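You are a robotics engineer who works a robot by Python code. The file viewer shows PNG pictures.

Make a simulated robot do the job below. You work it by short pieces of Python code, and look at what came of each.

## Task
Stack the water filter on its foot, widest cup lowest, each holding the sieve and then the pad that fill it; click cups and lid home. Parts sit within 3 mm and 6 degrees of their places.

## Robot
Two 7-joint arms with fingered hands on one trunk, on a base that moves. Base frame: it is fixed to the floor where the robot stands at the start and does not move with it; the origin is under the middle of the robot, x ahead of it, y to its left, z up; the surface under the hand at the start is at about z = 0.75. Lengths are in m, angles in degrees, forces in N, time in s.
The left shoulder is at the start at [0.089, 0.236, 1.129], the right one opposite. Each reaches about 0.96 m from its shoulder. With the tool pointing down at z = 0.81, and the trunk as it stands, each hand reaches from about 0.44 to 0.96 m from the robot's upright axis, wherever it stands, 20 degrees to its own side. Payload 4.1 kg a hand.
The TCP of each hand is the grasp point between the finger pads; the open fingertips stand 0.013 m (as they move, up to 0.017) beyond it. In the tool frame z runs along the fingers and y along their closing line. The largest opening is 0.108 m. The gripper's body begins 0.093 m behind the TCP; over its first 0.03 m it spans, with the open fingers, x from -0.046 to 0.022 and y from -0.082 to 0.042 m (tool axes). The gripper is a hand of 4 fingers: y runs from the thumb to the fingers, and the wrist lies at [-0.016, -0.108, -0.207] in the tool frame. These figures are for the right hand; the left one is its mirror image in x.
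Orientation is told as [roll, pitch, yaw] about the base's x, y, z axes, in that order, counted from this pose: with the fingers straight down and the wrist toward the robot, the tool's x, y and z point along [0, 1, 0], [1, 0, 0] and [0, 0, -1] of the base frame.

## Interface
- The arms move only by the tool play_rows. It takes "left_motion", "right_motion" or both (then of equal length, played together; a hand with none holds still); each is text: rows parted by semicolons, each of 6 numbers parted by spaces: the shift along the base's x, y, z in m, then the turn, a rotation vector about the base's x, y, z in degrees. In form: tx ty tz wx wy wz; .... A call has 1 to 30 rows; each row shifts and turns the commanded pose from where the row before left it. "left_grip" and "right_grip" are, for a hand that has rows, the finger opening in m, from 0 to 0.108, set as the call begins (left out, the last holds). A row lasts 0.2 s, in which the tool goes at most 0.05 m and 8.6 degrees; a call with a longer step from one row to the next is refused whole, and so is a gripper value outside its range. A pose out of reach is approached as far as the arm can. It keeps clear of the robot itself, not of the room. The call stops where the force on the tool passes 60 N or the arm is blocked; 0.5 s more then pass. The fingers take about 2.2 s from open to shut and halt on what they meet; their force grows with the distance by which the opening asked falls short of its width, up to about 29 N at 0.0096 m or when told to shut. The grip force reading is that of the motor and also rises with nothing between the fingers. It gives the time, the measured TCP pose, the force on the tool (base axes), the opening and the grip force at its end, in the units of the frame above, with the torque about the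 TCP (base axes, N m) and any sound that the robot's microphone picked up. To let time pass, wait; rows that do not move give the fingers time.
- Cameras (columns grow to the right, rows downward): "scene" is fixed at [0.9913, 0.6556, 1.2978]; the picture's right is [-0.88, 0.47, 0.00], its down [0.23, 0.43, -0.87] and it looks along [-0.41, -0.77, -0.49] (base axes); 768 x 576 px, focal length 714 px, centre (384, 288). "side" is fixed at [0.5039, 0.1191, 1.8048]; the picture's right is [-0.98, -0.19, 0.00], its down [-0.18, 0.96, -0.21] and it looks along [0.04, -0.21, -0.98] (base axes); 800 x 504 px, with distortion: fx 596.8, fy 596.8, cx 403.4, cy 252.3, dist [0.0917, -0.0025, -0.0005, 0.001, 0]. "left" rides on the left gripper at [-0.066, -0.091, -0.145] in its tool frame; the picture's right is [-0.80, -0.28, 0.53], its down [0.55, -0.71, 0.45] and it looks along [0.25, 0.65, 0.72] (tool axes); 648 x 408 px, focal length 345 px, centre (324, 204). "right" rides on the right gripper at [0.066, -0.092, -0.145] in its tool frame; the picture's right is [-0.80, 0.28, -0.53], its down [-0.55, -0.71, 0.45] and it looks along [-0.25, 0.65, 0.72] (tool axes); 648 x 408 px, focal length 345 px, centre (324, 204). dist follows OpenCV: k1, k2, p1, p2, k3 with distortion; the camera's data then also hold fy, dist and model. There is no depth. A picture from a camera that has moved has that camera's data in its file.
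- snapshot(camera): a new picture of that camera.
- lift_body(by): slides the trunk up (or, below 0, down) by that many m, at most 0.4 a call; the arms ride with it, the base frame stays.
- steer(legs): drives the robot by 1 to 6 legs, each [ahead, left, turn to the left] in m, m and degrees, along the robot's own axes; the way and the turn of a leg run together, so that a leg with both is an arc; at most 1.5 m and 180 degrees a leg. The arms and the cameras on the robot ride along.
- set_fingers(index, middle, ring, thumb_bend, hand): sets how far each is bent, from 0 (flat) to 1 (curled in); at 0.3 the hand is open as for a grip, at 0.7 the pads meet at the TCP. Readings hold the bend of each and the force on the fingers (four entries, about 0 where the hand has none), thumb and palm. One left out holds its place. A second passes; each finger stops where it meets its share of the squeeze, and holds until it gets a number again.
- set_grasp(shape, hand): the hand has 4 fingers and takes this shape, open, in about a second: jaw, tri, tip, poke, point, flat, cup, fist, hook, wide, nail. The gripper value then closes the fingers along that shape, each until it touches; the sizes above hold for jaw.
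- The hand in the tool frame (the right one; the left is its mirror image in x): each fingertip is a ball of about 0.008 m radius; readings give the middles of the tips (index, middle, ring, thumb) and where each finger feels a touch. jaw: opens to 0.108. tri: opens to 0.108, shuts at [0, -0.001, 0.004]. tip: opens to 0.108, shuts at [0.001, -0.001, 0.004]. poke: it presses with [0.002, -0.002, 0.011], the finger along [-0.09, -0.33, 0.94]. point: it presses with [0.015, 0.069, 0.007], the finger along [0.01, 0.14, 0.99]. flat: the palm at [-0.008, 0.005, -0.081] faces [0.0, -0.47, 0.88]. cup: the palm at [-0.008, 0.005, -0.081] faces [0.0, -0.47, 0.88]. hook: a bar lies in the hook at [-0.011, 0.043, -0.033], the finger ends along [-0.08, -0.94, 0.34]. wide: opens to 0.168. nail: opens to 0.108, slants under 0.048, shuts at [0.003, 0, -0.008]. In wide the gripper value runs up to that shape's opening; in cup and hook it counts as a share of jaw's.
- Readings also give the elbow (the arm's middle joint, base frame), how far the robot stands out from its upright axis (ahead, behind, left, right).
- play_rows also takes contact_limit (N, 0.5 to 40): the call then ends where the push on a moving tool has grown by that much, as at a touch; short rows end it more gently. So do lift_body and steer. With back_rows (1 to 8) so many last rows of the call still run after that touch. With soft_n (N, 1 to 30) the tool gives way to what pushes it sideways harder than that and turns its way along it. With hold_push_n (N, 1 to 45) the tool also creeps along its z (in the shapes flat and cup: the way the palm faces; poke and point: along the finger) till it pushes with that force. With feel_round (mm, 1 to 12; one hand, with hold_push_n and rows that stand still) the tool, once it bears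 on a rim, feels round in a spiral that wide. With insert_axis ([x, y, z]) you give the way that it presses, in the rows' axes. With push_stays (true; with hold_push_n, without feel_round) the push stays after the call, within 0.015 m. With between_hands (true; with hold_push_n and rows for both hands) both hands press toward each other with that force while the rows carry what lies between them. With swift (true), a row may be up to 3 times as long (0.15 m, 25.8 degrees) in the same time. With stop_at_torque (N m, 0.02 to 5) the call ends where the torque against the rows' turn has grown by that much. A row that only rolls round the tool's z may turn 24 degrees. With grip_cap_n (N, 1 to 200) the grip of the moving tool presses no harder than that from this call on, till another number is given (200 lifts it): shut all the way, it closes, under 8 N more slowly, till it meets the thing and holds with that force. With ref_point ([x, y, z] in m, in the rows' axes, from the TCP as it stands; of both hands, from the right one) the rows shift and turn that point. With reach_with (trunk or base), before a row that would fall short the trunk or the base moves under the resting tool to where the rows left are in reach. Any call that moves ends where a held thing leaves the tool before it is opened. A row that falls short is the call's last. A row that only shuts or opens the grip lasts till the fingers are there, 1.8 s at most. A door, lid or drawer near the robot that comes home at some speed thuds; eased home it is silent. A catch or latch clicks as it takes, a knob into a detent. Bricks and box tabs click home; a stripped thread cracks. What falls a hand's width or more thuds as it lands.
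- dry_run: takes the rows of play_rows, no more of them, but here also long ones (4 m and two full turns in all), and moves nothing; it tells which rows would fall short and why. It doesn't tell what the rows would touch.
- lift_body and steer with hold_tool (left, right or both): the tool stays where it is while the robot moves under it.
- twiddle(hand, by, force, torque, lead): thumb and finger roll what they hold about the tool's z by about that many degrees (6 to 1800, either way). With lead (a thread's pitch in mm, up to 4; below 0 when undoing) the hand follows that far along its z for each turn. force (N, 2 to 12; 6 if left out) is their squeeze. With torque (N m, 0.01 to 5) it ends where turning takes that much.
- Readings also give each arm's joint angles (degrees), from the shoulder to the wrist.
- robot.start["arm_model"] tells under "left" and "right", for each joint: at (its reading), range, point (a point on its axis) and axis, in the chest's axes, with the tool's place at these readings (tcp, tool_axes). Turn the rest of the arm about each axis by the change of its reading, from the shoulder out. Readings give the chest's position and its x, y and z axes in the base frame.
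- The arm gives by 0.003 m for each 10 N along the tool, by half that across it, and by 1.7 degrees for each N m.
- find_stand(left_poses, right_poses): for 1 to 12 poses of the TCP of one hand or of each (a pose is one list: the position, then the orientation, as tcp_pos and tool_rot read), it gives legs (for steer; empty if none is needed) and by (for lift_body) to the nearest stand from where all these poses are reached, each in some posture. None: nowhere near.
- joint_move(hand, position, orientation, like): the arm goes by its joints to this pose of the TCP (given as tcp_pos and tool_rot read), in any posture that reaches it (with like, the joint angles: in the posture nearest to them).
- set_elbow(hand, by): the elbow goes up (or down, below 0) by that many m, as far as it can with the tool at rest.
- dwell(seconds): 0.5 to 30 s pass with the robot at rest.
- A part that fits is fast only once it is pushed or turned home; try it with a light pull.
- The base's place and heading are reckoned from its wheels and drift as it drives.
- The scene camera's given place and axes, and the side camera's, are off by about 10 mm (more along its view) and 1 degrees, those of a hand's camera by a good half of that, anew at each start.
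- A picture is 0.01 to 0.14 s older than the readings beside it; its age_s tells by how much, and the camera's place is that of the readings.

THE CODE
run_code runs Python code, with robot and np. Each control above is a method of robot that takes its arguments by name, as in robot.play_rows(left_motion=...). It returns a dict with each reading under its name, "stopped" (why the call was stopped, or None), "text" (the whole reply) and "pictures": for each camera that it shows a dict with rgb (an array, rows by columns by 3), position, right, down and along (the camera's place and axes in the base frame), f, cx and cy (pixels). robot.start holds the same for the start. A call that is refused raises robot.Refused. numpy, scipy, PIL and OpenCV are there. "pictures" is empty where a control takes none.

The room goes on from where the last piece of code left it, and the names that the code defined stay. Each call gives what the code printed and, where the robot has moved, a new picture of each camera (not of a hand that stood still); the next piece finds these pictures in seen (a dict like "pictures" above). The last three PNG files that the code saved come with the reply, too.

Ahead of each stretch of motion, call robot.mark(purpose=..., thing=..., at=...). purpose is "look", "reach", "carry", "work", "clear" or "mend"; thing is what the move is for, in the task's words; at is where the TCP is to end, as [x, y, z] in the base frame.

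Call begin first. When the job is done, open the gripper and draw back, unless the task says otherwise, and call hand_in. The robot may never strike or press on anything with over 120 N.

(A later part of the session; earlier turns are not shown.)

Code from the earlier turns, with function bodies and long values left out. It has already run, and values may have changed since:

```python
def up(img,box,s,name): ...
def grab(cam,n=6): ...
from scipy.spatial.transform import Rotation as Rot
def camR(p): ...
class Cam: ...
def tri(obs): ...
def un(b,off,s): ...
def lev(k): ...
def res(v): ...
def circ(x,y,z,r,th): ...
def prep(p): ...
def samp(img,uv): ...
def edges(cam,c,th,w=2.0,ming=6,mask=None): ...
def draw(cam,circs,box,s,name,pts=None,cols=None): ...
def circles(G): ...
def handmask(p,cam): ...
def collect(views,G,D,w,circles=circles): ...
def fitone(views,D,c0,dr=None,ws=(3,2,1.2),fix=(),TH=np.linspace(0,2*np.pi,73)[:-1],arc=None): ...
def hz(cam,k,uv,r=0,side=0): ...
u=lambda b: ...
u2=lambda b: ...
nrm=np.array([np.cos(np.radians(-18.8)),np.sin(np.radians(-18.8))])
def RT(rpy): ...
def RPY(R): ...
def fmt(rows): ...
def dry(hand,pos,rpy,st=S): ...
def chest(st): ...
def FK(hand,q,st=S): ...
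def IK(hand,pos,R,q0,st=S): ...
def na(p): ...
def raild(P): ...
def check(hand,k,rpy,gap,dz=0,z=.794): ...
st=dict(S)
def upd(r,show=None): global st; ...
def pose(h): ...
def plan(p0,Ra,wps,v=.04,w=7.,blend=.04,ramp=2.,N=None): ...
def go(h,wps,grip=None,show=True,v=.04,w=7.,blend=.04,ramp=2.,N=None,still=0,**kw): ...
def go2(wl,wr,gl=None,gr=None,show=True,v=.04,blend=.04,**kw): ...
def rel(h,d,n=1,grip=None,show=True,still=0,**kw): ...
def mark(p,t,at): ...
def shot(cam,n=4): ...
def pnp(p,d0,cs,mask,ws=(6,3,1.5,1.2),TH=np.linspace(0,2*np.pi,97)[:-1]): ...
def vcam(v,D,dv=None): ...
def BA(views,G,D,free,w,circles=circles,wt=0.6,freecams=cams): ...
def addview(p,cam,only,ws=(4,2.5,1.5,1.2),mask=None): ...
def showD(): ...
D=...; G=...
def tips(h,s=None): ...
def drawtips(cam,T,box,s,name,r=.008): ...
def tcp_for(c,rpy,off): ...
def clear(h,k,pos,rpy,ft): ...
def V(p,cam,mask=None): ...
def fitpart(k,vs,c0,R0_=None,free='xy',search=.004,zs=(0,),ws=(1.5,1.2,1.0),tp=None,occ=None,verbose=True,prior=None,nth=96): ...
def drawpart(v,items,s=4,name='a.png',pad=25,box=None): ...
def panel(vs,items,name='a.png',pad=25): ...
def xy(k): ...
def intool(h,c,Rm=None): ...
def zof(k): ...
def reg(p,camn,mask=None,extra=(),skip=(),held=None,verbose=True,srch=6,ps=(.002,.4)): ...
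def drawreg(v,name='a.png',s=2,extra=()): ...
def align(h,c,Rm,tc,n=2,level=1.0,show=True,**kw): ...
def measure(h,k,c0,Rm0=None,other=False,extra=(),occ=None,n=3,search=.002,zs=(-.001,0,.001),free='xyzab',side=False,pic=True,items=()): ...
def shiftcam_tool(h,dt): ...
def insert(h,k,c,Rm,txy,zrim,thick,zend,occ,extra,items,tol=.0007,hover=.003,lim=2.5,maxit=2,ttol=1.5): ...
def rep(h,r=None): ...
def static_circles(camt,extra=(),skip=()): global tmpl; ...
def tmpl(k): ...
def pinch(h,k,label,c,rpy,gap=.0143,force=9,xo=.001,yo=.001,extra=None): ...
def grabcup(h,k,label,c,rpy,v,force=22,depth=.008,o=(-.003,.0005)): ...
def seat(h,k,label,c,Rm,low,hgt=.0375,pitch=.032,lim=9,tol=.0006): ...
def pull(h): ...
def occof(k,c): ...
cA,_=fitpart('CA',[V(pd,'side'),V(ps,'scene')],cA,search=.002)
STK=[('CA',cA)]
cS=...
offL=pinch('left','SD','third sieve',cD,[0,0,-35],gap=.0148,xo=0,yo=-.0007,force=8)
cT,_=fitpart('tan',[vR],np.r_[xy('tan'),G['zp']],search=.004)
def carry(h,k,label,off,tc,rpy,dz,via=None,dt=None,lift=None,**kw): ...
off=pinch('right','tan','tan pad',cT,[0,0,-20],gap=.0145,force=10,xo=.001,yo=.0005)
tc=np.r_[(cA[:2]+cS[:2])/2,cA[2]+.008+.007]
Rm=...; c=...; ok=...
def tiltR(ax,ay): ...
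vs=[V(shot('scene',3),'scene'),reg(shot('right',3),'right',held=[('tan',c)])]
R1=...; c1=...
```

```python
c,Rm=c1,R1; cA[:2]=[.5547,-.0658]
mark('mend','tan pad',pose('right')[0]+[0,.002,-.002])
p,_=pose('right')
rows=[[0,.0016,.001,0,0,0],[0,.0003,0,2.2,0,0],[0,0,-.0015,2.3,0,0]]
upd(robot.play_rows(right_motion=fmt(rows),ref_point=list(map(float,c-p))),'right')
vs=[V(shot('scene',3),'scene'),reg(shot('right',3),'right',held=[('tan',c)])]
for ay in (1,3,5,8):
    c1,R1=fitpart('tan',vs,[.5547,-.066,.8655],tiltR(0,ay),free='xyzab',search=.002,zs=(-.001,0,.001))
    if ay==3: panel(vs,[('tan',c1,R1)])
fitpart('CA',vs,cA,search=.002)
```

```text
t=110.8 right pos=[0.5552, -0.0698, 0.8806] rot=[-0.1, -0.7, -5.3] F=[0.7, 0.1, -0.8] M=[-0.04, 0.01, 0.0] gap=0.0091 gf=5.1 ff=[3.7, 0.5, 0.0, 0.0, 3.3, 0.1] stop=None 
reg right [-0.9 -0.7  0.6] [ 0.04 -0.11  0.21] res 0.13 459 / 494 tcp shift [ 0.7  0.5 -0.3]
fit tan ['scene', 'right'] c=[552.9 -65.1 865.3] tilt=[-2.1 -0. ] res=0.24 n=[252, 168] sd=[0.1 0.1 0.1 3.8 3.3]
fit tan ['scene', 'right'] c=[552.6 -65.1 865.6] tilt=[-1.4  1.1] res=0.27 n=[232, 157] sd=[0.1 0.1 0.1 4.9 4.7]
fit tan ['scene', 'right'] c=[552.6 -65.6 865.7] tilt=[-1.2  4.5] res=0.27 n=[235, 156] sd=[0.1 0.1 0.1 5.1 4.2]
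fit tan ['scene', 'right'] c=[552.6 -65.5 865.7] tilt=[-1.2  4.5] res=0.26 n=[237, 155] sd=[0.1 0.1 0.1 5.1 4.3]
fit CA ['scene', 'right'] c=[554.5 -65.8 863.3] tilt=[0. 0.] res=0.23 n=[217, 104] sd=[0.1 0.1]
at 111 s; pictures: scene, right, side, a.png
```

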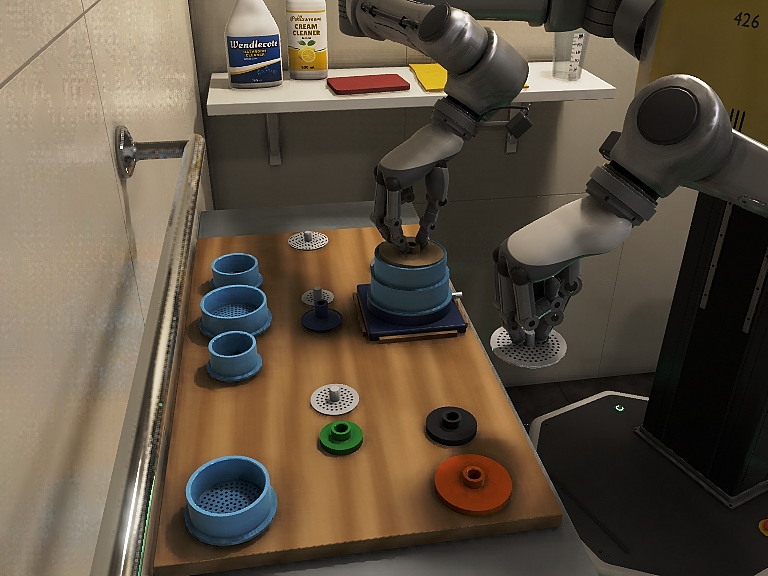

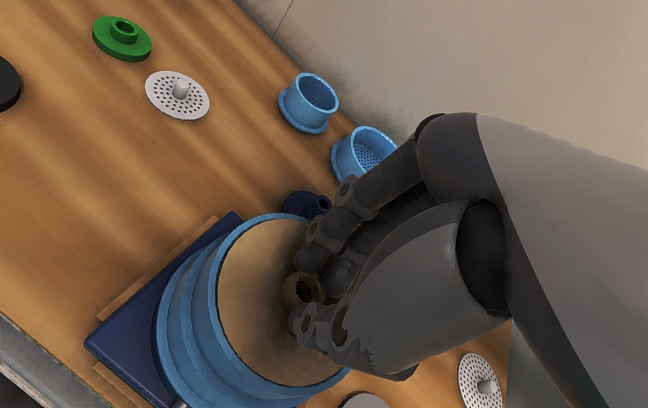

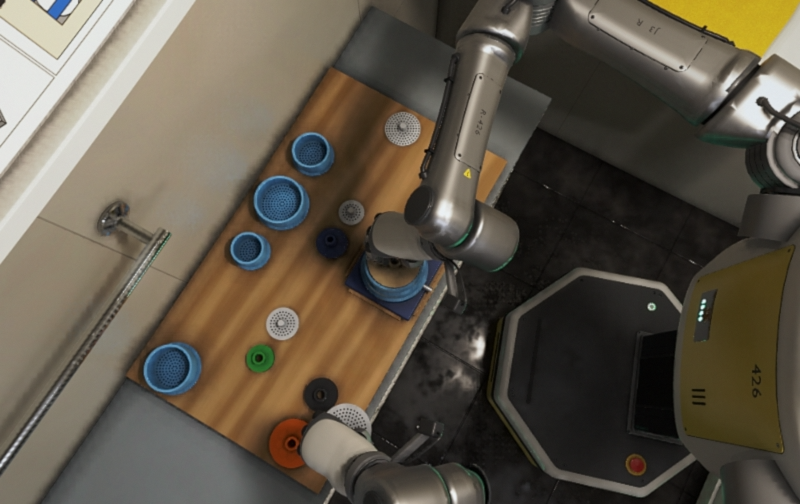

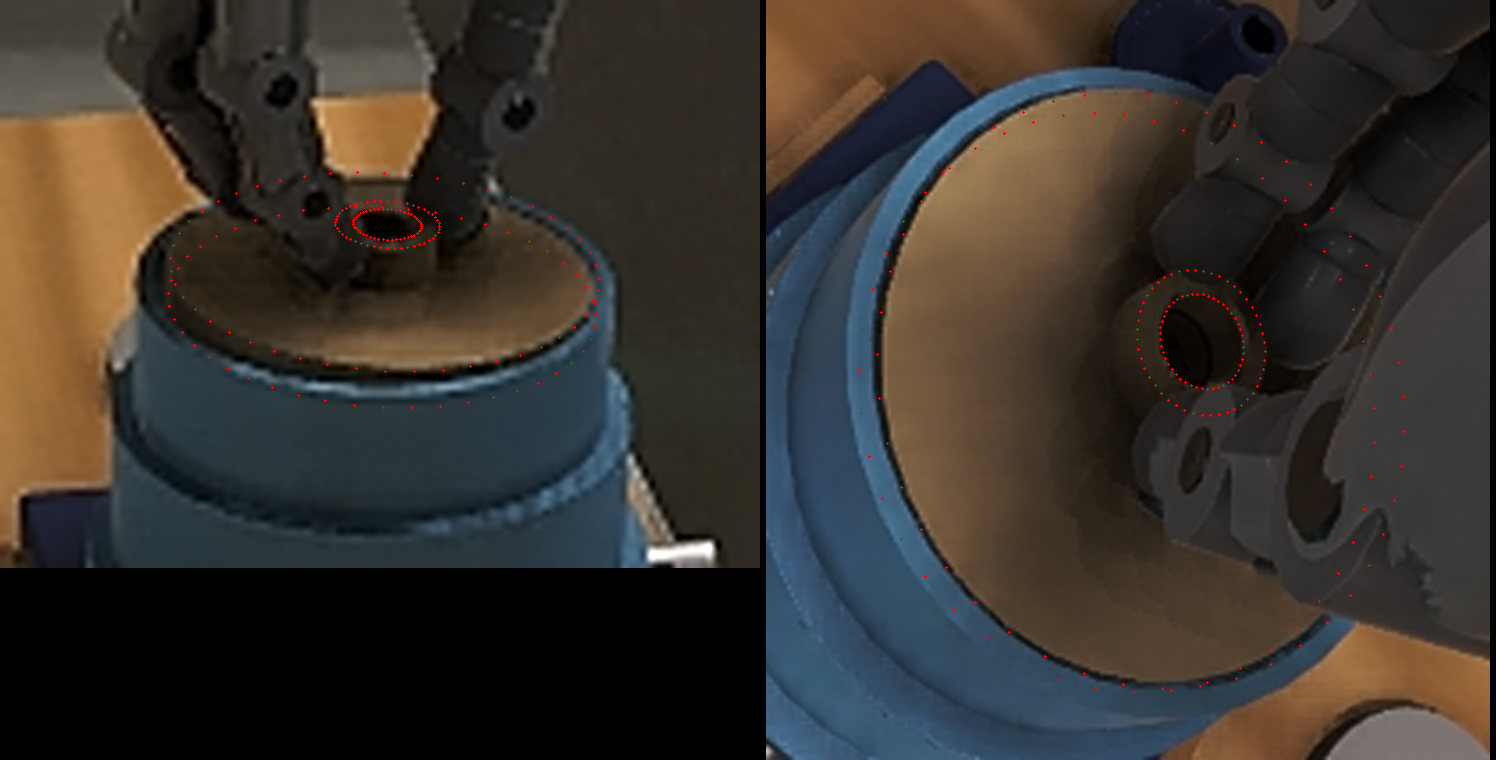

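```python
mark('carry','tan pad',pose('right')[0]-[0,0,.02])
rows=[[.0008,0,-.003,0,0,0]]+[[0,0,-.005,0,0,0]]*3+[[0,0,-.0015,0,0,0]]*4
p0=pose('right')[0]
upd(robot.play_rows(right_motion=fmt(rows),contact_limit=3),'right')
c,Rm,vs=measure('right','tan',np.r_[cA[:2],.8653+pose('right')[0][2]-p0[2]],search=.001,zs=(-.002,-.001,0,.001,.002),occ=occof('CA',cA),items=[('CA',cA,None)])
print('err',np.round((c-cA)*1e3,1),st['right_fingertips'],st['right_touch'])
```

```text
t=113.0 right pos=[0.5559, -0.0682, 0.8601] rot=[0.2, -0.9, -5.2] F=[-0.1, 0.7, 0.8] M=[-0.01, 0.0, -0.01] gap=0.0107 gf=10.4 ff=[8.5, 1.8, 0.0, 0.0, 8.9, 0.0] stop=stopped in row 8 (right hand): the force on the tool changed by as much as  
reg right [-0.9 -0.1 -0.6] [ 0.05 -0.11 -0.08] res 0.13 407 / 450 tcp shift [-0.5  0.7  0.1]
fit tan ['scene', 'right'] c=[554.5 -64.3 845.4] tilt=[-0.3 -0.8] res=0.25 n=[165, 114] sd=[0.1 0.1 0.1 5.6 4.3]
err [ -0.2   1.5 -17.9] [[0.0091, 0.0134, 0.0037], [-0.0097, 0.0075, 0.0029], [-0.0264, -0.0055, -0.0716], [0.0002, -0.0157, 0.0031]] [[0.009, 0.0082, 0.0035], [-0.0037, 0.0064, 0.0047], None, [0.0022, -0.0112, 0.0034]]
at 113 s; pictures: scene, right, side, a.png
```

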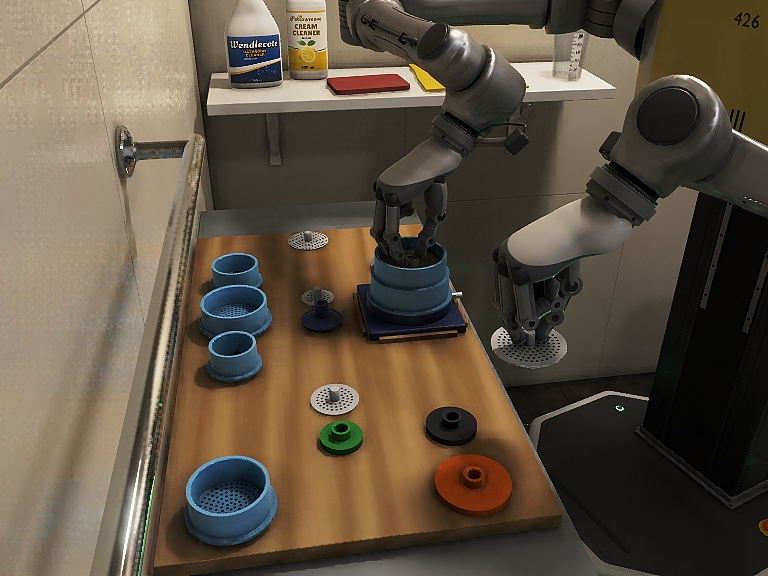

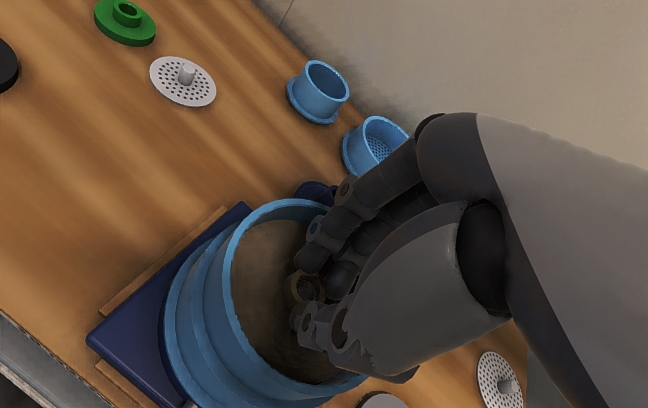

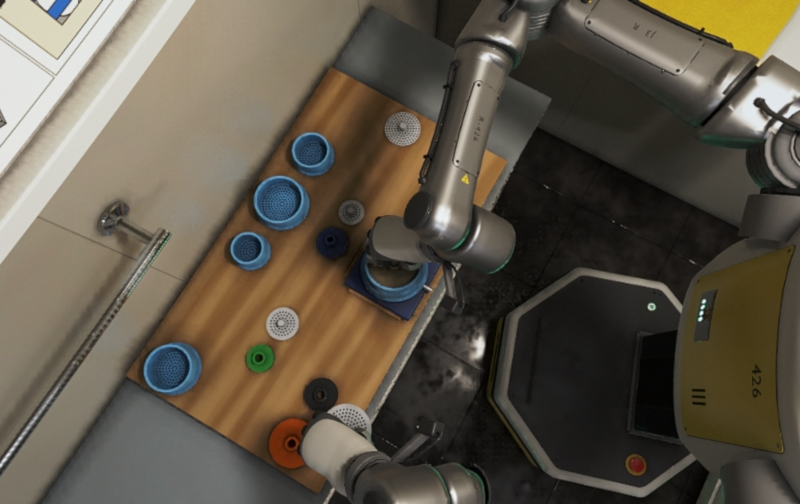

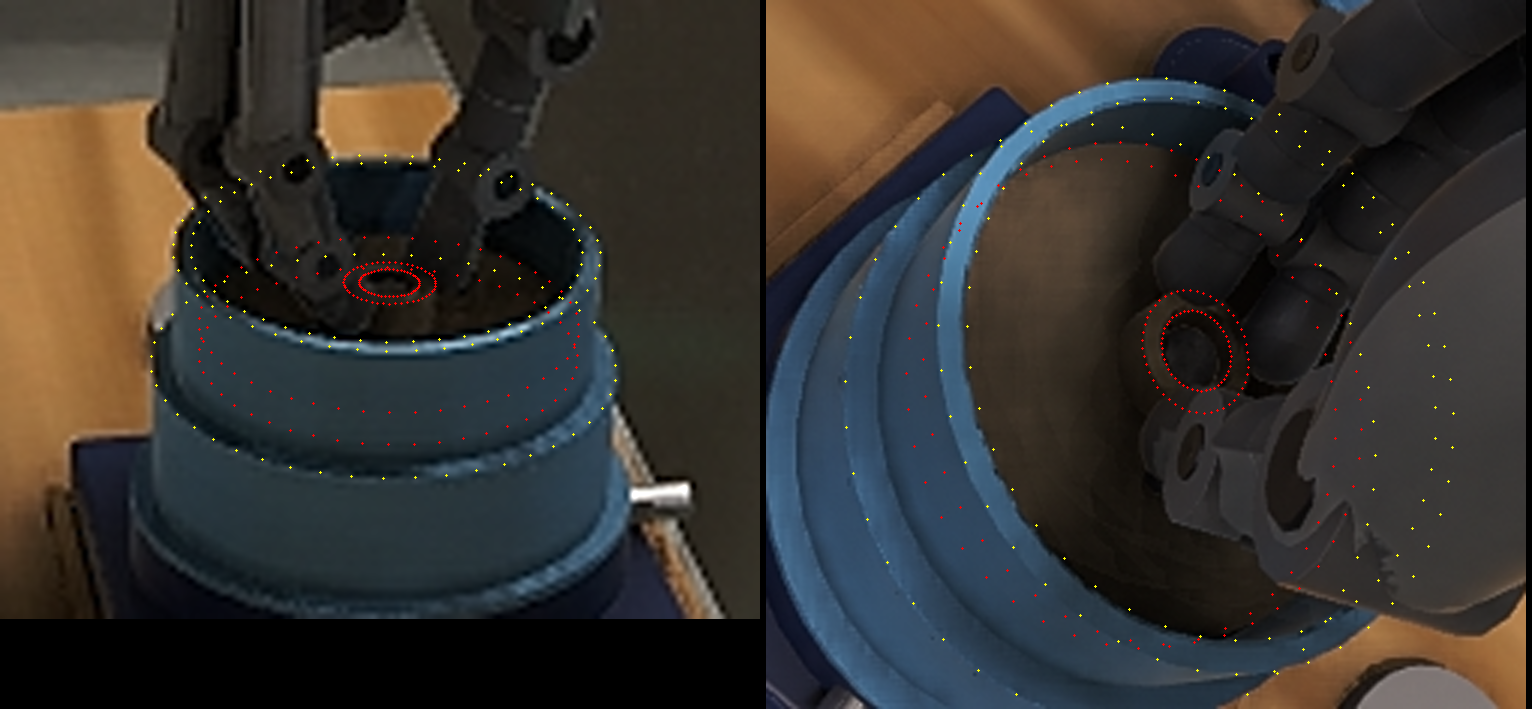

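```python
p,_=pose('right')
mark('clear','tan pad',p+[0,0,.045])
rel('right',[0,0,0],n=1,grip=.025)
go('right',[(p+[0,0,.04],None,.022)],ramp=1.5)
rpyC=[0,0,-68]
gC=tcp_for([*xy('CC'),G['zc']-.008],rpyC,[-.003,0,0])-np.array([0,-.002,0])
mark('reach','third cup',gC)
r=go('right',[(gC+np.r_[-nrm*.06,.08],[0,0,-55]),(gC+[0,0,.032],rpyC,.02)],grip=.1,blend=.04)
pR=shot('right'); ps=shot('scene'); pd=shot('side')
vR=reg(pR,'right'); cc,_=fitpart('CC',[vR,V(ps,'scene')],np.r_[xy('CC'),G['zc']],search=.004)
clear('right','CC',pose('right')[0]+vR['dtcp'],st['right_tool_rot'],st['right_fingertips']); print(st['right_fingertips'])
cA,_=fitpart('CA',[V(pd,'side'),V(ps,'scene')],cA,search=.002); STK=[('CA',cA)]
cP,RP=fitpart('tan',[V(pd,'side'),V(ps,'scene')],cA+[0,0,-.0178],free='xyzab',search=.001,zs=(-.002,-.001,0,.001,.002),occ=occof('CA',cA))
panel([V(pd,'side'),V(ps,'scene')],[('tan',cP,RP),('CA',cA,None)])
```

```text
t=114.5 right pos=[0.5547, -0.0691, 0.8591] rot=[0.2, -0.9, -5.2] F=[-0.8, 0.0, 0.9] M=[-0.02, 0.01, -0.03] gap=0.0281 gf=0.0 ff=[0.0, 0.9, 0.0, 0.1, 0.5, 0.0] stop=None {'right_mean force': [-0.36, 0.06, 0.94]}
t=115.6 right pos=[0.5572, -0.0681, 0.899] rot=[0.3, -0.9, -5.2] F=[-0.1, -0.8, 0.6] M=[0.01, 0.02, 0.01] gap=0.0257 gf=0.0 ff=[0.0, 0.0, 0.0, 0.1, 0.0, 0.0] stop=None 
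t=118.6 right pos=[0.7794, -0.1433, 0.8321] rot=[-0.7, 0.2, -68.1] F=[0.2, -0.2, 0.4] M=[0.0, -0.02, -0.06] gap=0.0993 gf=0.1 ff=[0.1, 0.0, 0.0, 0.0, 0.1, 0.1] stop=None 
reg right [ 0.6 -0.7  1.2] [ 0.06  0.02 -0.07] res 0.22 192 / 213 tcp shift [ 0.1 -1.3 -0.4]
fit CC ['right', 'scene'] c=[ 776.9 -146.5  807.1] tilt=[0. 0.] res=0.22 n=[142, 203] sd=[0.1 0. ]
own [  6.8   5.1 -26.5   8.2] nb [44.5 26.7 58.3 36.6] wall [ 13.7  28.3  83.1 102.3] z [827.7 827.4 892.2 830.4]
[[0.0101, 0.057, 0.0037], [-0.0088, 0.0565, 0.0042], [-0.0269, -0.0075, -0.0602], [-0.0077, -0.0583, 0.0016]]
fit CA ['side', 'scene'] c=[554.7 -65.5 863.3] tilt=[0. 0.] res=0.13 n=[233, 246] sd=[0.1 0.1]
fit tan ['side', 'scene'] c=[554.  -65.2 845.6] tilt=[-0.1 -0.5] res=0.13 n=[236, 215] sd=[0.1 0.1 0.1 4.8 5.5]
at 119 s; pictures: scene, right, side, a.png
```

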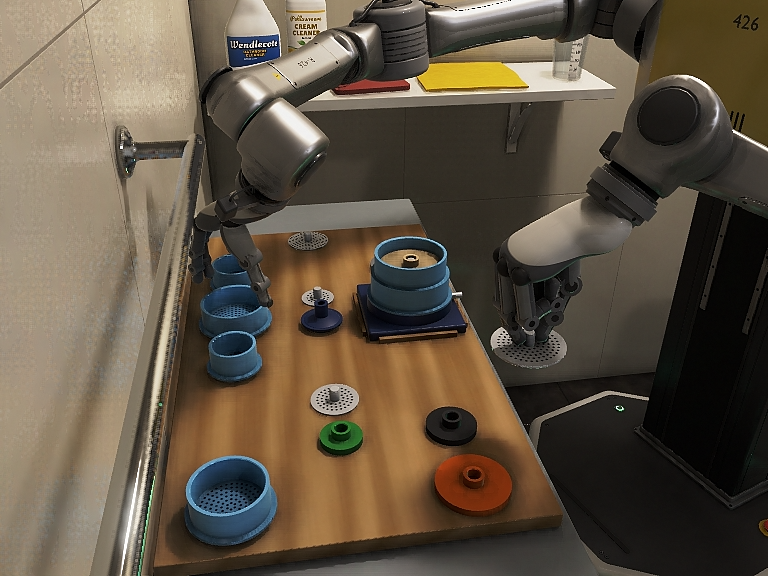

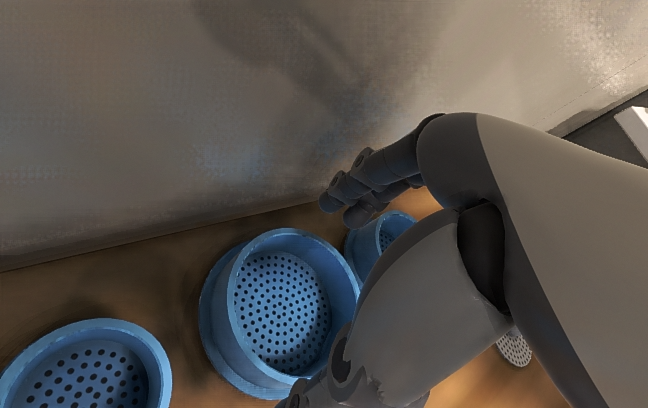

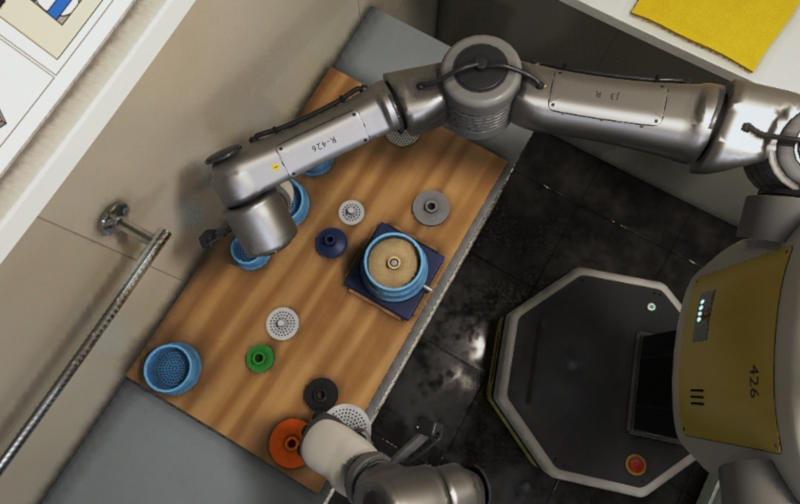

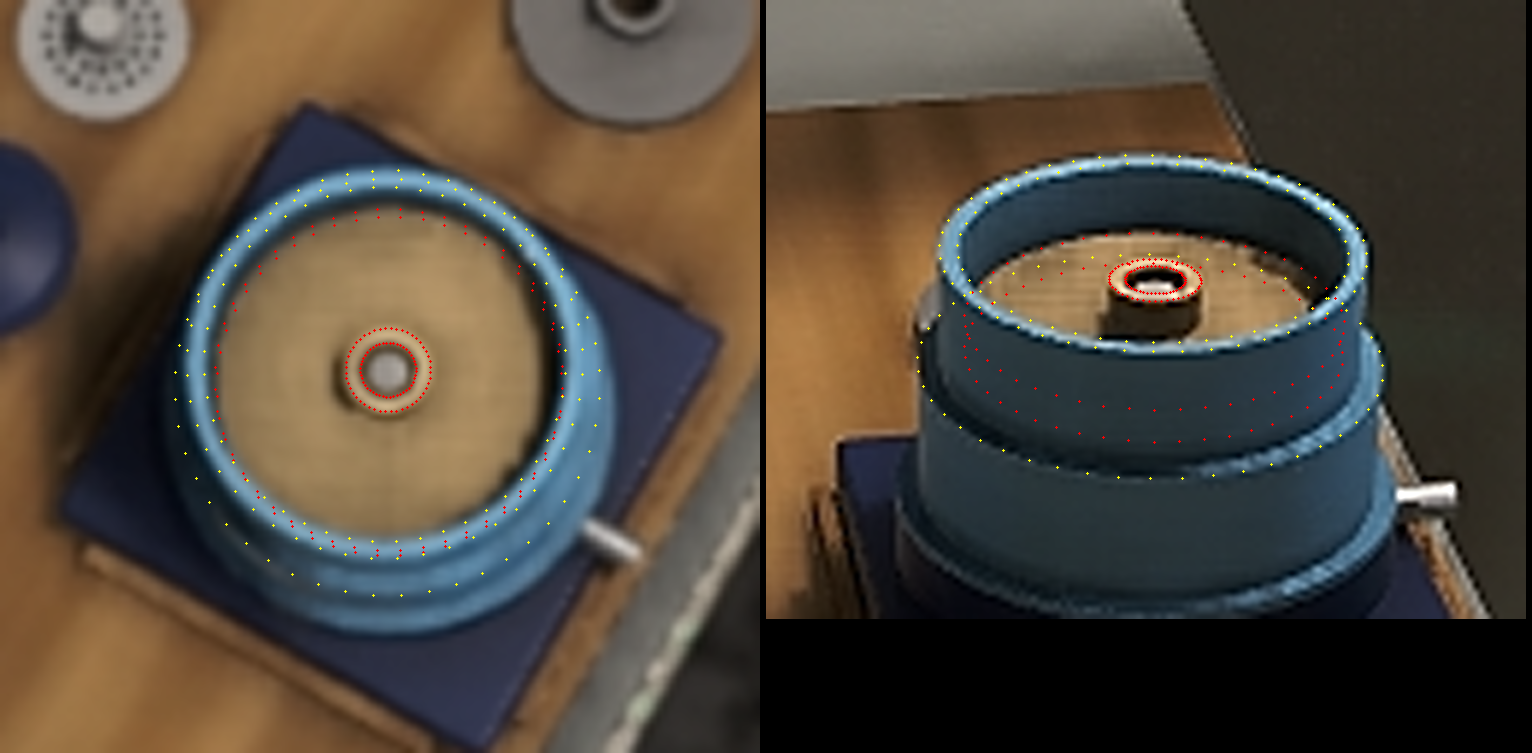

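```python
def score(k,vs,c,Rm):
    cir,_=tmpl(k); th=np.linspace(0,2*np.pi,97)[:-1]; s=0
    L=np.concatenate([circ(0,0,dz,r,th) for dz,r in cir]); Tn=np.concatenate([np.c_[-np.sin(th),np.cos(th),0*th] for _ in cir])
    for v in vs:
        cam=vcam(v,D); X=c+L@Rm.T; uv=cam.proj(X); t=cam.proj(X+Tn@Rm.T*1e-4)-uv; t/=np.linalg.norm(t,axis=1)[:,None]; n=np.c_[t[:,1],-t[:,0]]
        img=prep(cam.p); H,W=img.shape[:2]; ui=np.clip(np.round(uv).astype(int),0,[W-1,H-1]); ok=np.ones(len(uv),bool) if v.get('mask') is None else ~v['mask'][ui[:,1],ui[:,0]]
        s+=np.sqrt(np.linalg.norm(samp(img,uv+n*.6)-samp(img,uv-n*.6),axis=1))[ok].sum()
    return s
def measure(h,k,c0,Rm0=None,other=False,extra=(),occ=None,n=3,search=.002,zs=(-.001,0,.001),free='xyzab',side=False,pic=True,items=(),tilts=None):
    ph=shot(h,n); vs=[V(shot('scene',2),'scene'),reg(ph,h,held=[(k,c0)],extra=extra)]
    if other:
        o='left' if h=='right' else 'right'; vs.append(reg(shot(o,n),o,held=[(k,c0)],extra=extra))
    if side: vs.append(V(shot('side',2),'side'))
    c,Rm=fitpart(k,vs,c0,Rm0,free=free,search=search,zs=zs,occ=occ,verbose=False); res=[(score(k,vs,c,Rm),c,Rm)]
    for a,b in tilts or [(3,0),(-3,0),(0,3),(0,-3),(0,0)]:
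        c1,R1=fitpart(k,vs,c,tiltR(a,b),free=free,search=.0012,zs=(-.0008,0,.0008),occ=occ,verbose=False,ws=(1.5,1.2)); res.append((score(k,vs,c1,R1),c1,R1))
    _,c,Rm=max(res,key=lambda x:x[0])
    c,Rm=fitpart(k,vs,c,Rm,free=free,search=0,occ=occ)
    if pic: panel(vs,[(k,c,Rm)]+list(items))
    return c,Rm,vs
off=grabcup('right','CC','third cup',cc,rpyC,vR,o=(-.002,-.0005))
tc=cA+[0,0,.0375+.009]
carry('right','CC','third cup',off,tc,[0,0,-10],.014,lift=np.r_[-nrm*.012,.05],via=[(np.array([.67,-.11,.925]),[0,0,-35])])
print(st['right_fingertips'],st['right_touch'])
c,Rm,vs=measure('right','CC',tc,search=.004,zs=(-.002,-.001,0,.001),items=[('CA',cA,None)])
print('err',np.round((c-cA)*1e3,1))
```

```text
t=120.4 right pos=[0.7796, -0.1457, 0.8008] rot=[0.2, 0.1, -68.0] F=[0.2, 0.4, 0.1] M=[-0.03, -0.01, -0.03] gap=0.0993 gf=0.0 ff=[0.0, 0.0, 0.1, 0.1, 0.0, 0.1] stop=None 
t=121.7 right pos=[0.7794, -0.1455, 0.8011] rot=[0.2, 0.0, -68.0] F=[-0.2, -0.3, 0.3] M=[0.04, 0.01, -0.01] gap=0.0807 gf=21.8 ff=[10.1, 10.1, 0.1, 0.1, 20.7, 0.0] stop=None {'right_mean force': [0.22, -0.13, 0.11]}
   [[0.0098, 0.0475, 0.0055], [-0.0091, 0.0492, 0.0045], [-0.0272, -0.0061, -0.0646], [-0.0051, -0.0463, 0.0028]] [[0.0091, 0.0426, 0.0055], [-0.0078, 0.0437, 0.0043], None, [-0.0048, -0.041, 0.0037]]
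reg right [ 0.6 -1.2  1.2] [-0.08 -0.07 -0.01] res 0.22 65 / 68 tcp shift [ 0.6 -2.   0.2]
fit CC ['right', 'scene'] c=[ 777.9 -147.1  807.1] tilt=[0. 0.] res=0.23 n=[75, 194] sd=[0.1 0.1]
  held, in tool [-1.8 -1.1 -5.8]
t=125.0 right pos=[0.5541, -0.0642, 0.904] rot=[0.6, -0.1, -10.0] F=[0.5, -0.5, -1.1] M=[0.0, -0.04, 0.0] gap=0.0785 gf=21.3 ff=[9.7, 10.3, 0.1, 0.1, 19.7, 0.1] stop=None 
[[0.0094, 0.0471, 0.0048], [-0.0084, 0.0485, 0.0038], [-0.0273, -0.0045, -0.0716], [-0.0051, -0.0463, 0.0028]] [[0.0084, 0.0436, 0.0047], [-0.0078, 0.0438, 0.0034], None, [-0.0045, -0.0409, 0.0029]]
reg right [ 1.2  0.1 -0.6] [-0.14 -0.03 -0.08] res 0.13 375 / 397 tcp shift [ 0.1 -0.7  1.2]
fit CC ['scene', 'right'] c=[554.8 -65.6 910.2] tilt=[ 0.1 -0.4] res=0.23 n=[211, 89] sd=[0.1 0.1 0.1 2.4 2.7]
err [ 0.1 -0.1 46.9]
at 125 s; pictures: scene, right, side, a.png
```

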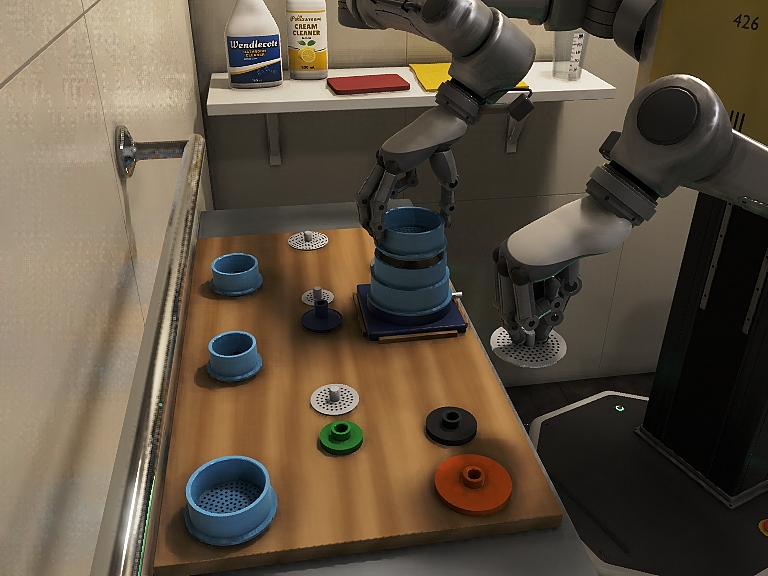

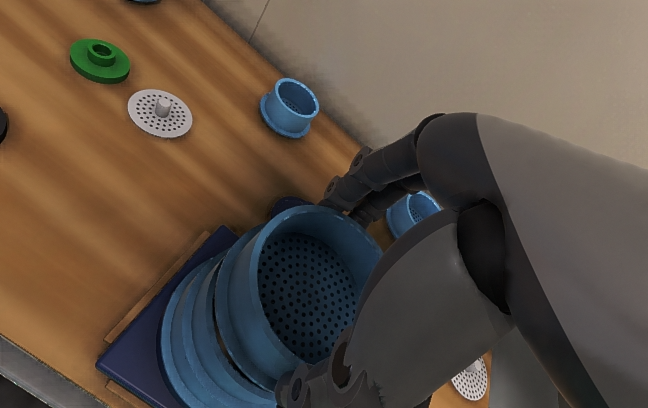

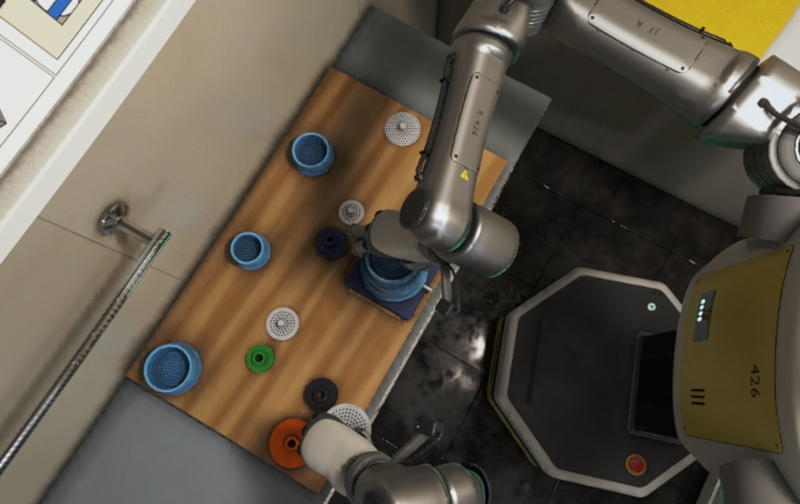

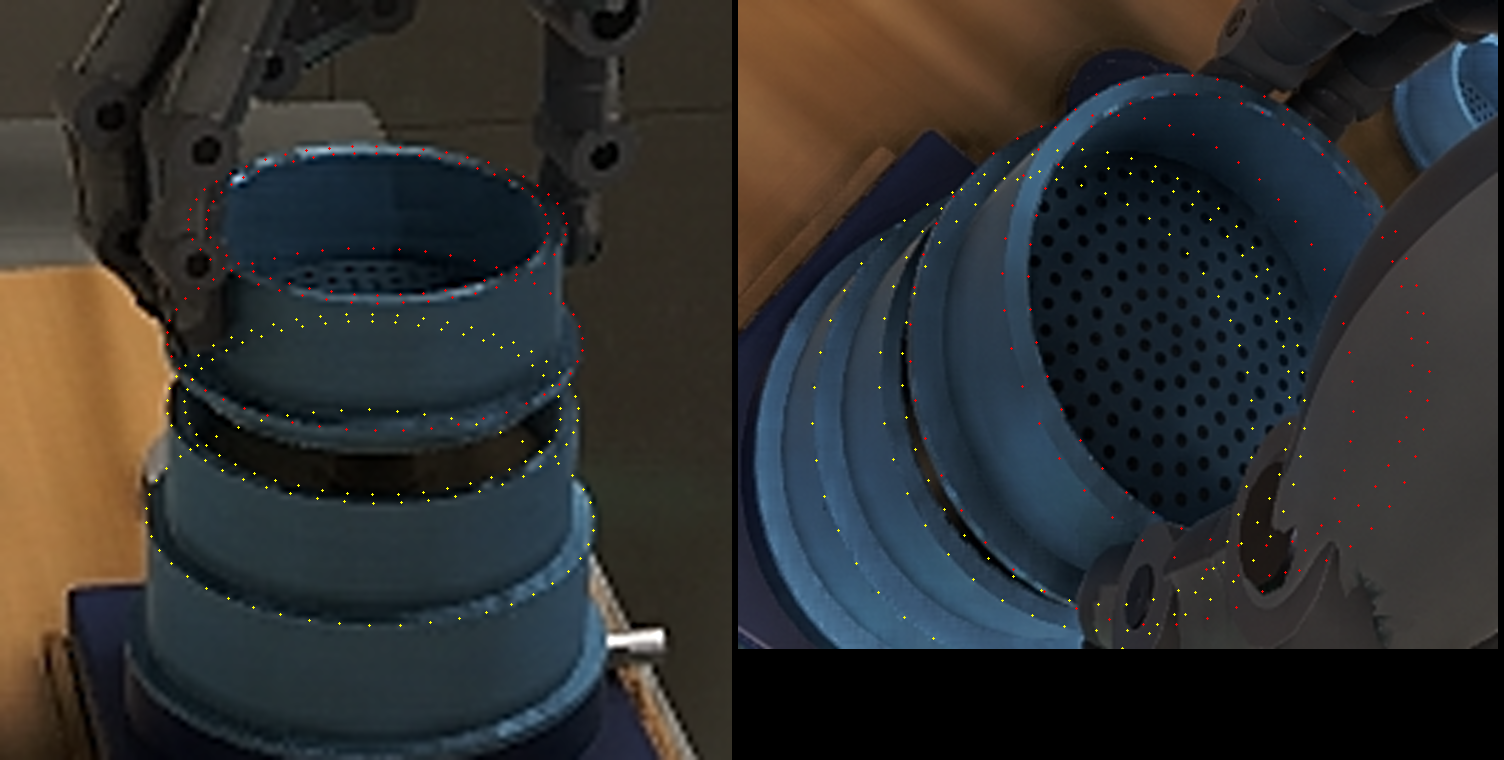

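```python
def seat(h,k,label,c,Rm,low,hgt=.0375,pitch=.032,lim=9,tol=.0006):
    lk,lc=low; txy=lc[:2]; items=[(lk,lc,None)]
    bot=lambda c,Rm:(c-Rm[:,2]*hgt)[:2]
    err=np.linalg.norm(bot(c,Rm)-txy); tilt=np.degrees(np.linalg.norm(Rm[:2,2])); gain=1.
    if err>tol or tilt>1.2:
        lv=1. if tilt>1.2 else 0.
        tc=np.r_[txy+(0 if lv else (c[:2]-bot(c,Rm))),min(c[2],lc[2]+hgt+.0025)]
        align(h,c,Rm,tc,n=3,level=lv)
        c,Rm,vs=measure(h,k,tc,search=.0015,items=items); gain=.5
        print('  err',np.round((c-lc)*1e3,1))
    if np.linalg.norm(bot(c,Rm)-txy)>.0014: return c,Rm,False
    e=(txy-bot(c,Rm))*gain; dz=c[2]-(lc[2]+pitch)
    mark('work',label,pose(h)[0]-[0,0,dz])
    rows=[[e[0],e[1],-.001,0,0,0]]
    if dz>.011: rows+=[[0,0,-(dz-.009)/2,0,0,0]]*2; dz=.009
    rows+=[[0,0,-.0015,0,0,0]]*int(np.ceil((dz+.006)/.0015))
    r=upd(robot.play_rows(**{h+'_motion':fmt(rows)},contact_limit=lim),h)
    c,Rm,vs=measure(h,k,lc+[0,0,pitch],search=.0015,zs=(-.001,0,.001,.002,.003,.004,.005),items=items)
    print('  seated',np.round((c-lc)*1e3,1),'heard',r.get('heard'))
    return c,Rm,r.get('heard')
c,Rm,ok=seat('right','CC','third cup',c,Rm,STK[-1])
if ok=='snap': held=pull('right')
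```

```text
t=128.3 right pos=[0.5563, -0.0634, 0.886] rot=[0.5, -0.1, -10.1] F=[-2.6, 0.3, 1.2] M=[-0.01, 0.0, 0.02] gap=0.0758 gf=21.8 ff=[10.2, 11.2, 0.0, 0.0, 21.6, 0.1] stop=stopped in row 13 (right hand): the force on the tool changed by as much as {'heard': 'snap'}
reg right [-1.2 -0.1  0.4] [ 0.06  0.03 -0.06] res 0.14 388 / 407 tcp shift [-0.1  1.  -1. ]
fit CC ['scene', 'right'] c=[554.8 -66.  894.6] tilt=[-0.5  0.4] res=0.22 n=[215, 93] sd=[0.1 0.1 0.1 2.2 2.7]
  seated [ 0.  -0.5 31.3] heard snap
t=129.6 right pos=[0.5562, -0.0648, 0.8879] rot=[0.6, -0.1, -10.0] F=[1.3, -0.2, -1.8] M=[-0.01, -0.11, 0.02] gap=0.0753 gf=22.0 ff=[11.3, 11.8, 0.0, 0.0, 20.7, 0.0] stop=stopped in row 4 (right hand): the force on the tool changed by as much as  
  pull: rose 1.9 mm; stopped: True
at 130 s; pictures: scene, right, side, a.png
```

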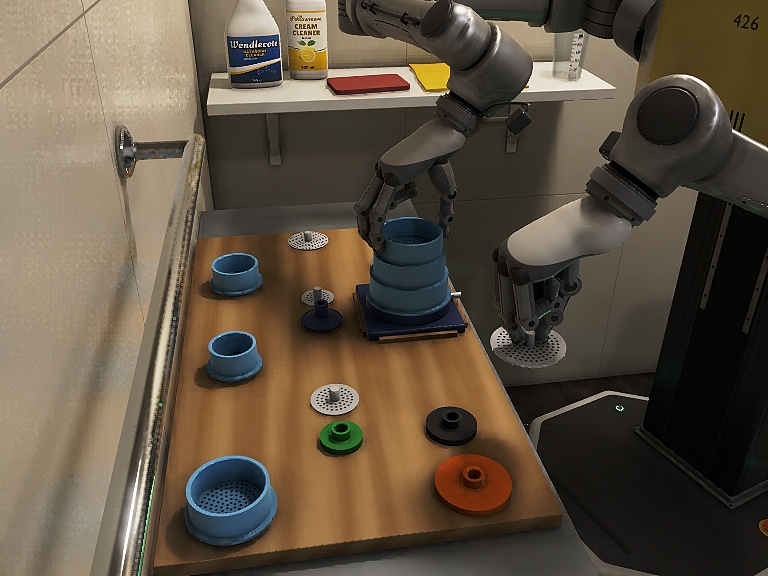

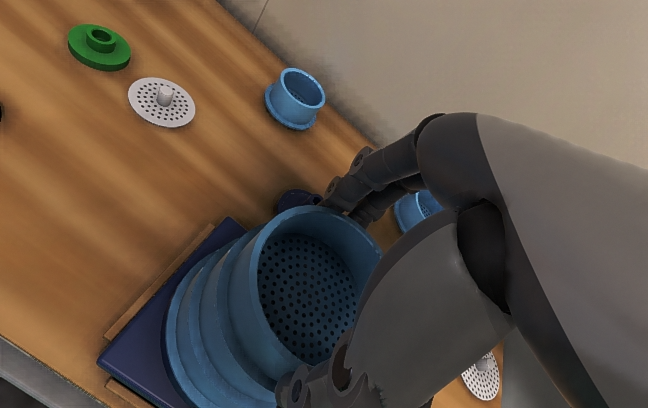

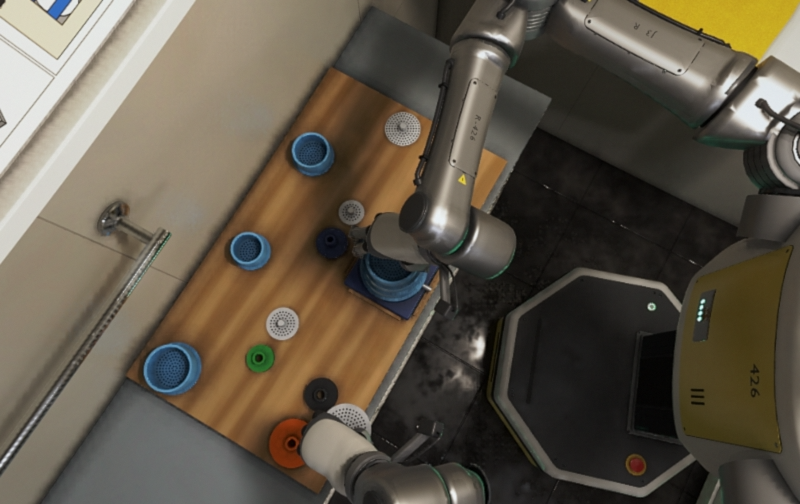

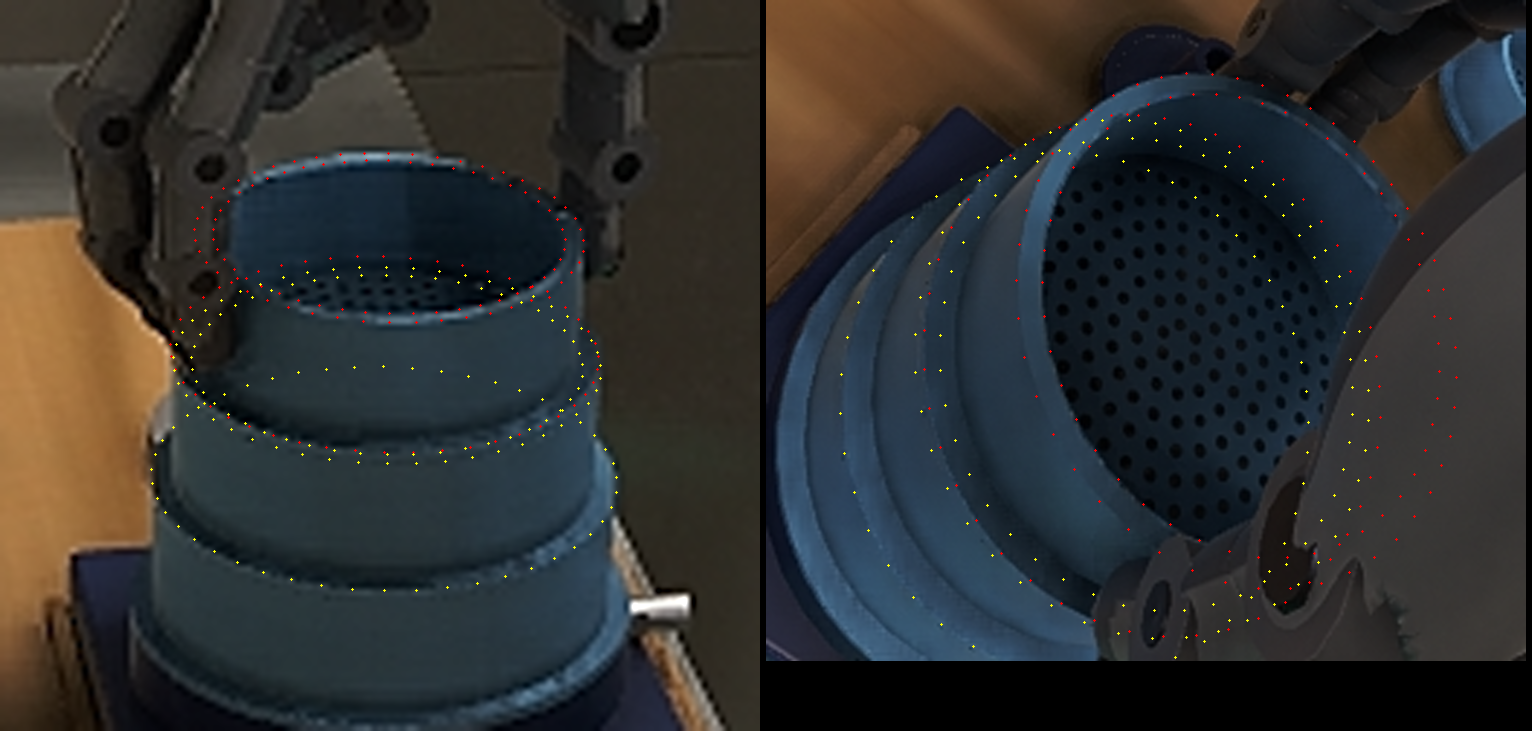

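```python
def tool_off(h,k,c0):
    v=reg(shot(h,2),h,held=[(k,c0)],verbose=False); c,Rm=fitpart(k,[V(shot('scene',2),'scene'),v],c0,free='xyzab',search=.003,zs=(-.001,0,.001))
    p,R=pose(h); return R.T@(c-p-v.get('dtcp',0)),Rm
offL,RmL=tool_off('left','SD',pose('left')[0]+pose('left')[1]@offL); print(offL)
p,_=pose('right')
mark('clear','third cup',p+[0,0,.04])
rel('right',[0,0,0],n=1,grip=.1)
go('right',[(p+[0,0,.035],None,.025)],ramp=1.5)
upd(robot.set_grasp(shape='tip',hand='right'))
cC=np.r_[cA[:2],cA[2]+.032]
hovA=np.r_[xy('SA'),G['zs']+.05]
rpyL=[0,0,-15]
tc=cC+[0,0,.003+.009]
tgt=tcp_for(tc,rpyL,offL)-np.array([-.0007,-.0012,-.0002])
mark('carry','third sieve',tgt-[0,0,.037])
r=go2([(np.array([.57,.12,.935]),None,.015),(tgt+[0,.01,.016],rpyL),(tgt,rpyL,.012)],[(np.array([.575,-.23,.925]),[0,0,-10]),(hovA,[0,0,-10],.025)],gr=.028,blend=.03)
ps=shot('scene'); pL=shot('left'); vL=reg(pL,'left',held=[('SD',tc)])
cC,RC=fitpart('CC',[V(ps,'scene'),vL],cC,search=.002,free='xyz')
STK=[('CC',cC)]
c,Rm,vs=measure('left','SD',tc,search=.004,zs=(-.002,-.001,0,.001,.002),items=[('CC',cC,None)])
print('err',np.round((c-cC)*1e3,1),st['left_fingertips'],st['left_touch'])
```

```text
fit SD ['scene', 'left'] c=[573.5 202.6 886.3] tilt=[0.8 0.3] res=0.14 n=[163, 128] sd=[0.1 0.1 0.1 3.4 3. ]
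[ 0.00020386 -0.0025188   0.01431269]
t=131.3 right pos=[0.5557, -0.0645, 0.888] rot=[0.5, 0.0, -10.0] F=[-0.2, -0.3, 0.1] M=[-0.03, 0.03, -0.01] gap=0.0995 gf=0.1 ff=[0.1, 0.0, 0.0, 0.1, 0.0, 0.0] stop=None {'right_mean force': [0.54, -0.22, -0.38]}
t=132.4 right pos=[0.5563, -0.0641, 0.9228] rot=[0.6, -0.1, -10.0] F=[-0.5, -0.2, 0.5] M=[0.01, -0.02, -0.02] gap=0.0995 gf=0.0 ff=[0.1, 0.0, 0.0, 0.0, 0.1, 0.0] stop=None 
t=137.6 left pos=[0.5583, -0.0659, 0.9212] rot=[-0.1, -0.1, -15.1] F=[-0.3, 0.3, -0.2] M=[0.0, 0.01, 0.01] gap=0.0095 gf=7.8 ff=[5.9, 0.0, 0.0, 0.1, 6.0, 0.0] stop=None 
t=137.6 right pos=[0.5942, -0.3312, 0.8226] rot=[-0.2, 0.0, -10.1] F=[0.3, -0.3, -0.2] M=[0.01, 0.03, -0.02] gap=0.0261 gf=0.1 ff=[0.0, 0.1, 0.1, 0.1, 0.0, 0.0] stop=None 
reg left [ 1.2 -0.8 -0.6] [ 0.23  0.05 -0.06] res 0.13 470 / 488 tcp shift [-0.9 -0.9  0.1]
fit CC ['scene', 'left'] c=[556.2 -66.4 895.1] tilt=[0. 0.] res=0.23 n=[195, 98] sd=[0.1 0.1 0.1]
reg left [ 1.2 -0.8 -0.6] [ 0.23  0.05 -0.06] res 0.13 470 / 488 tcp shift [-0.9 -0.9  0.1]
fit SD ['scene', 'left'] c=[554.8 -66.9 907.1] tilt=[2.5 2.7] res=0.24 n=[178, 90] sd=[0.1 0.1 0.1 4.5 5.3]
err [-1.3 -0.5 12. ] [[-0.002, 0.0089, 0.0039], [0.0089, -0.0028, -0.0624], [0.0265, -0.0036, -0.071], [-0.0001, -0.0138, 0.0025]] [[-0.0019, 0.0041, 0.0048], None, None, [-0.0018, -0.0084, 0.0032]]
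at 138 s; pictures: scene, right, left, side, a.png
```

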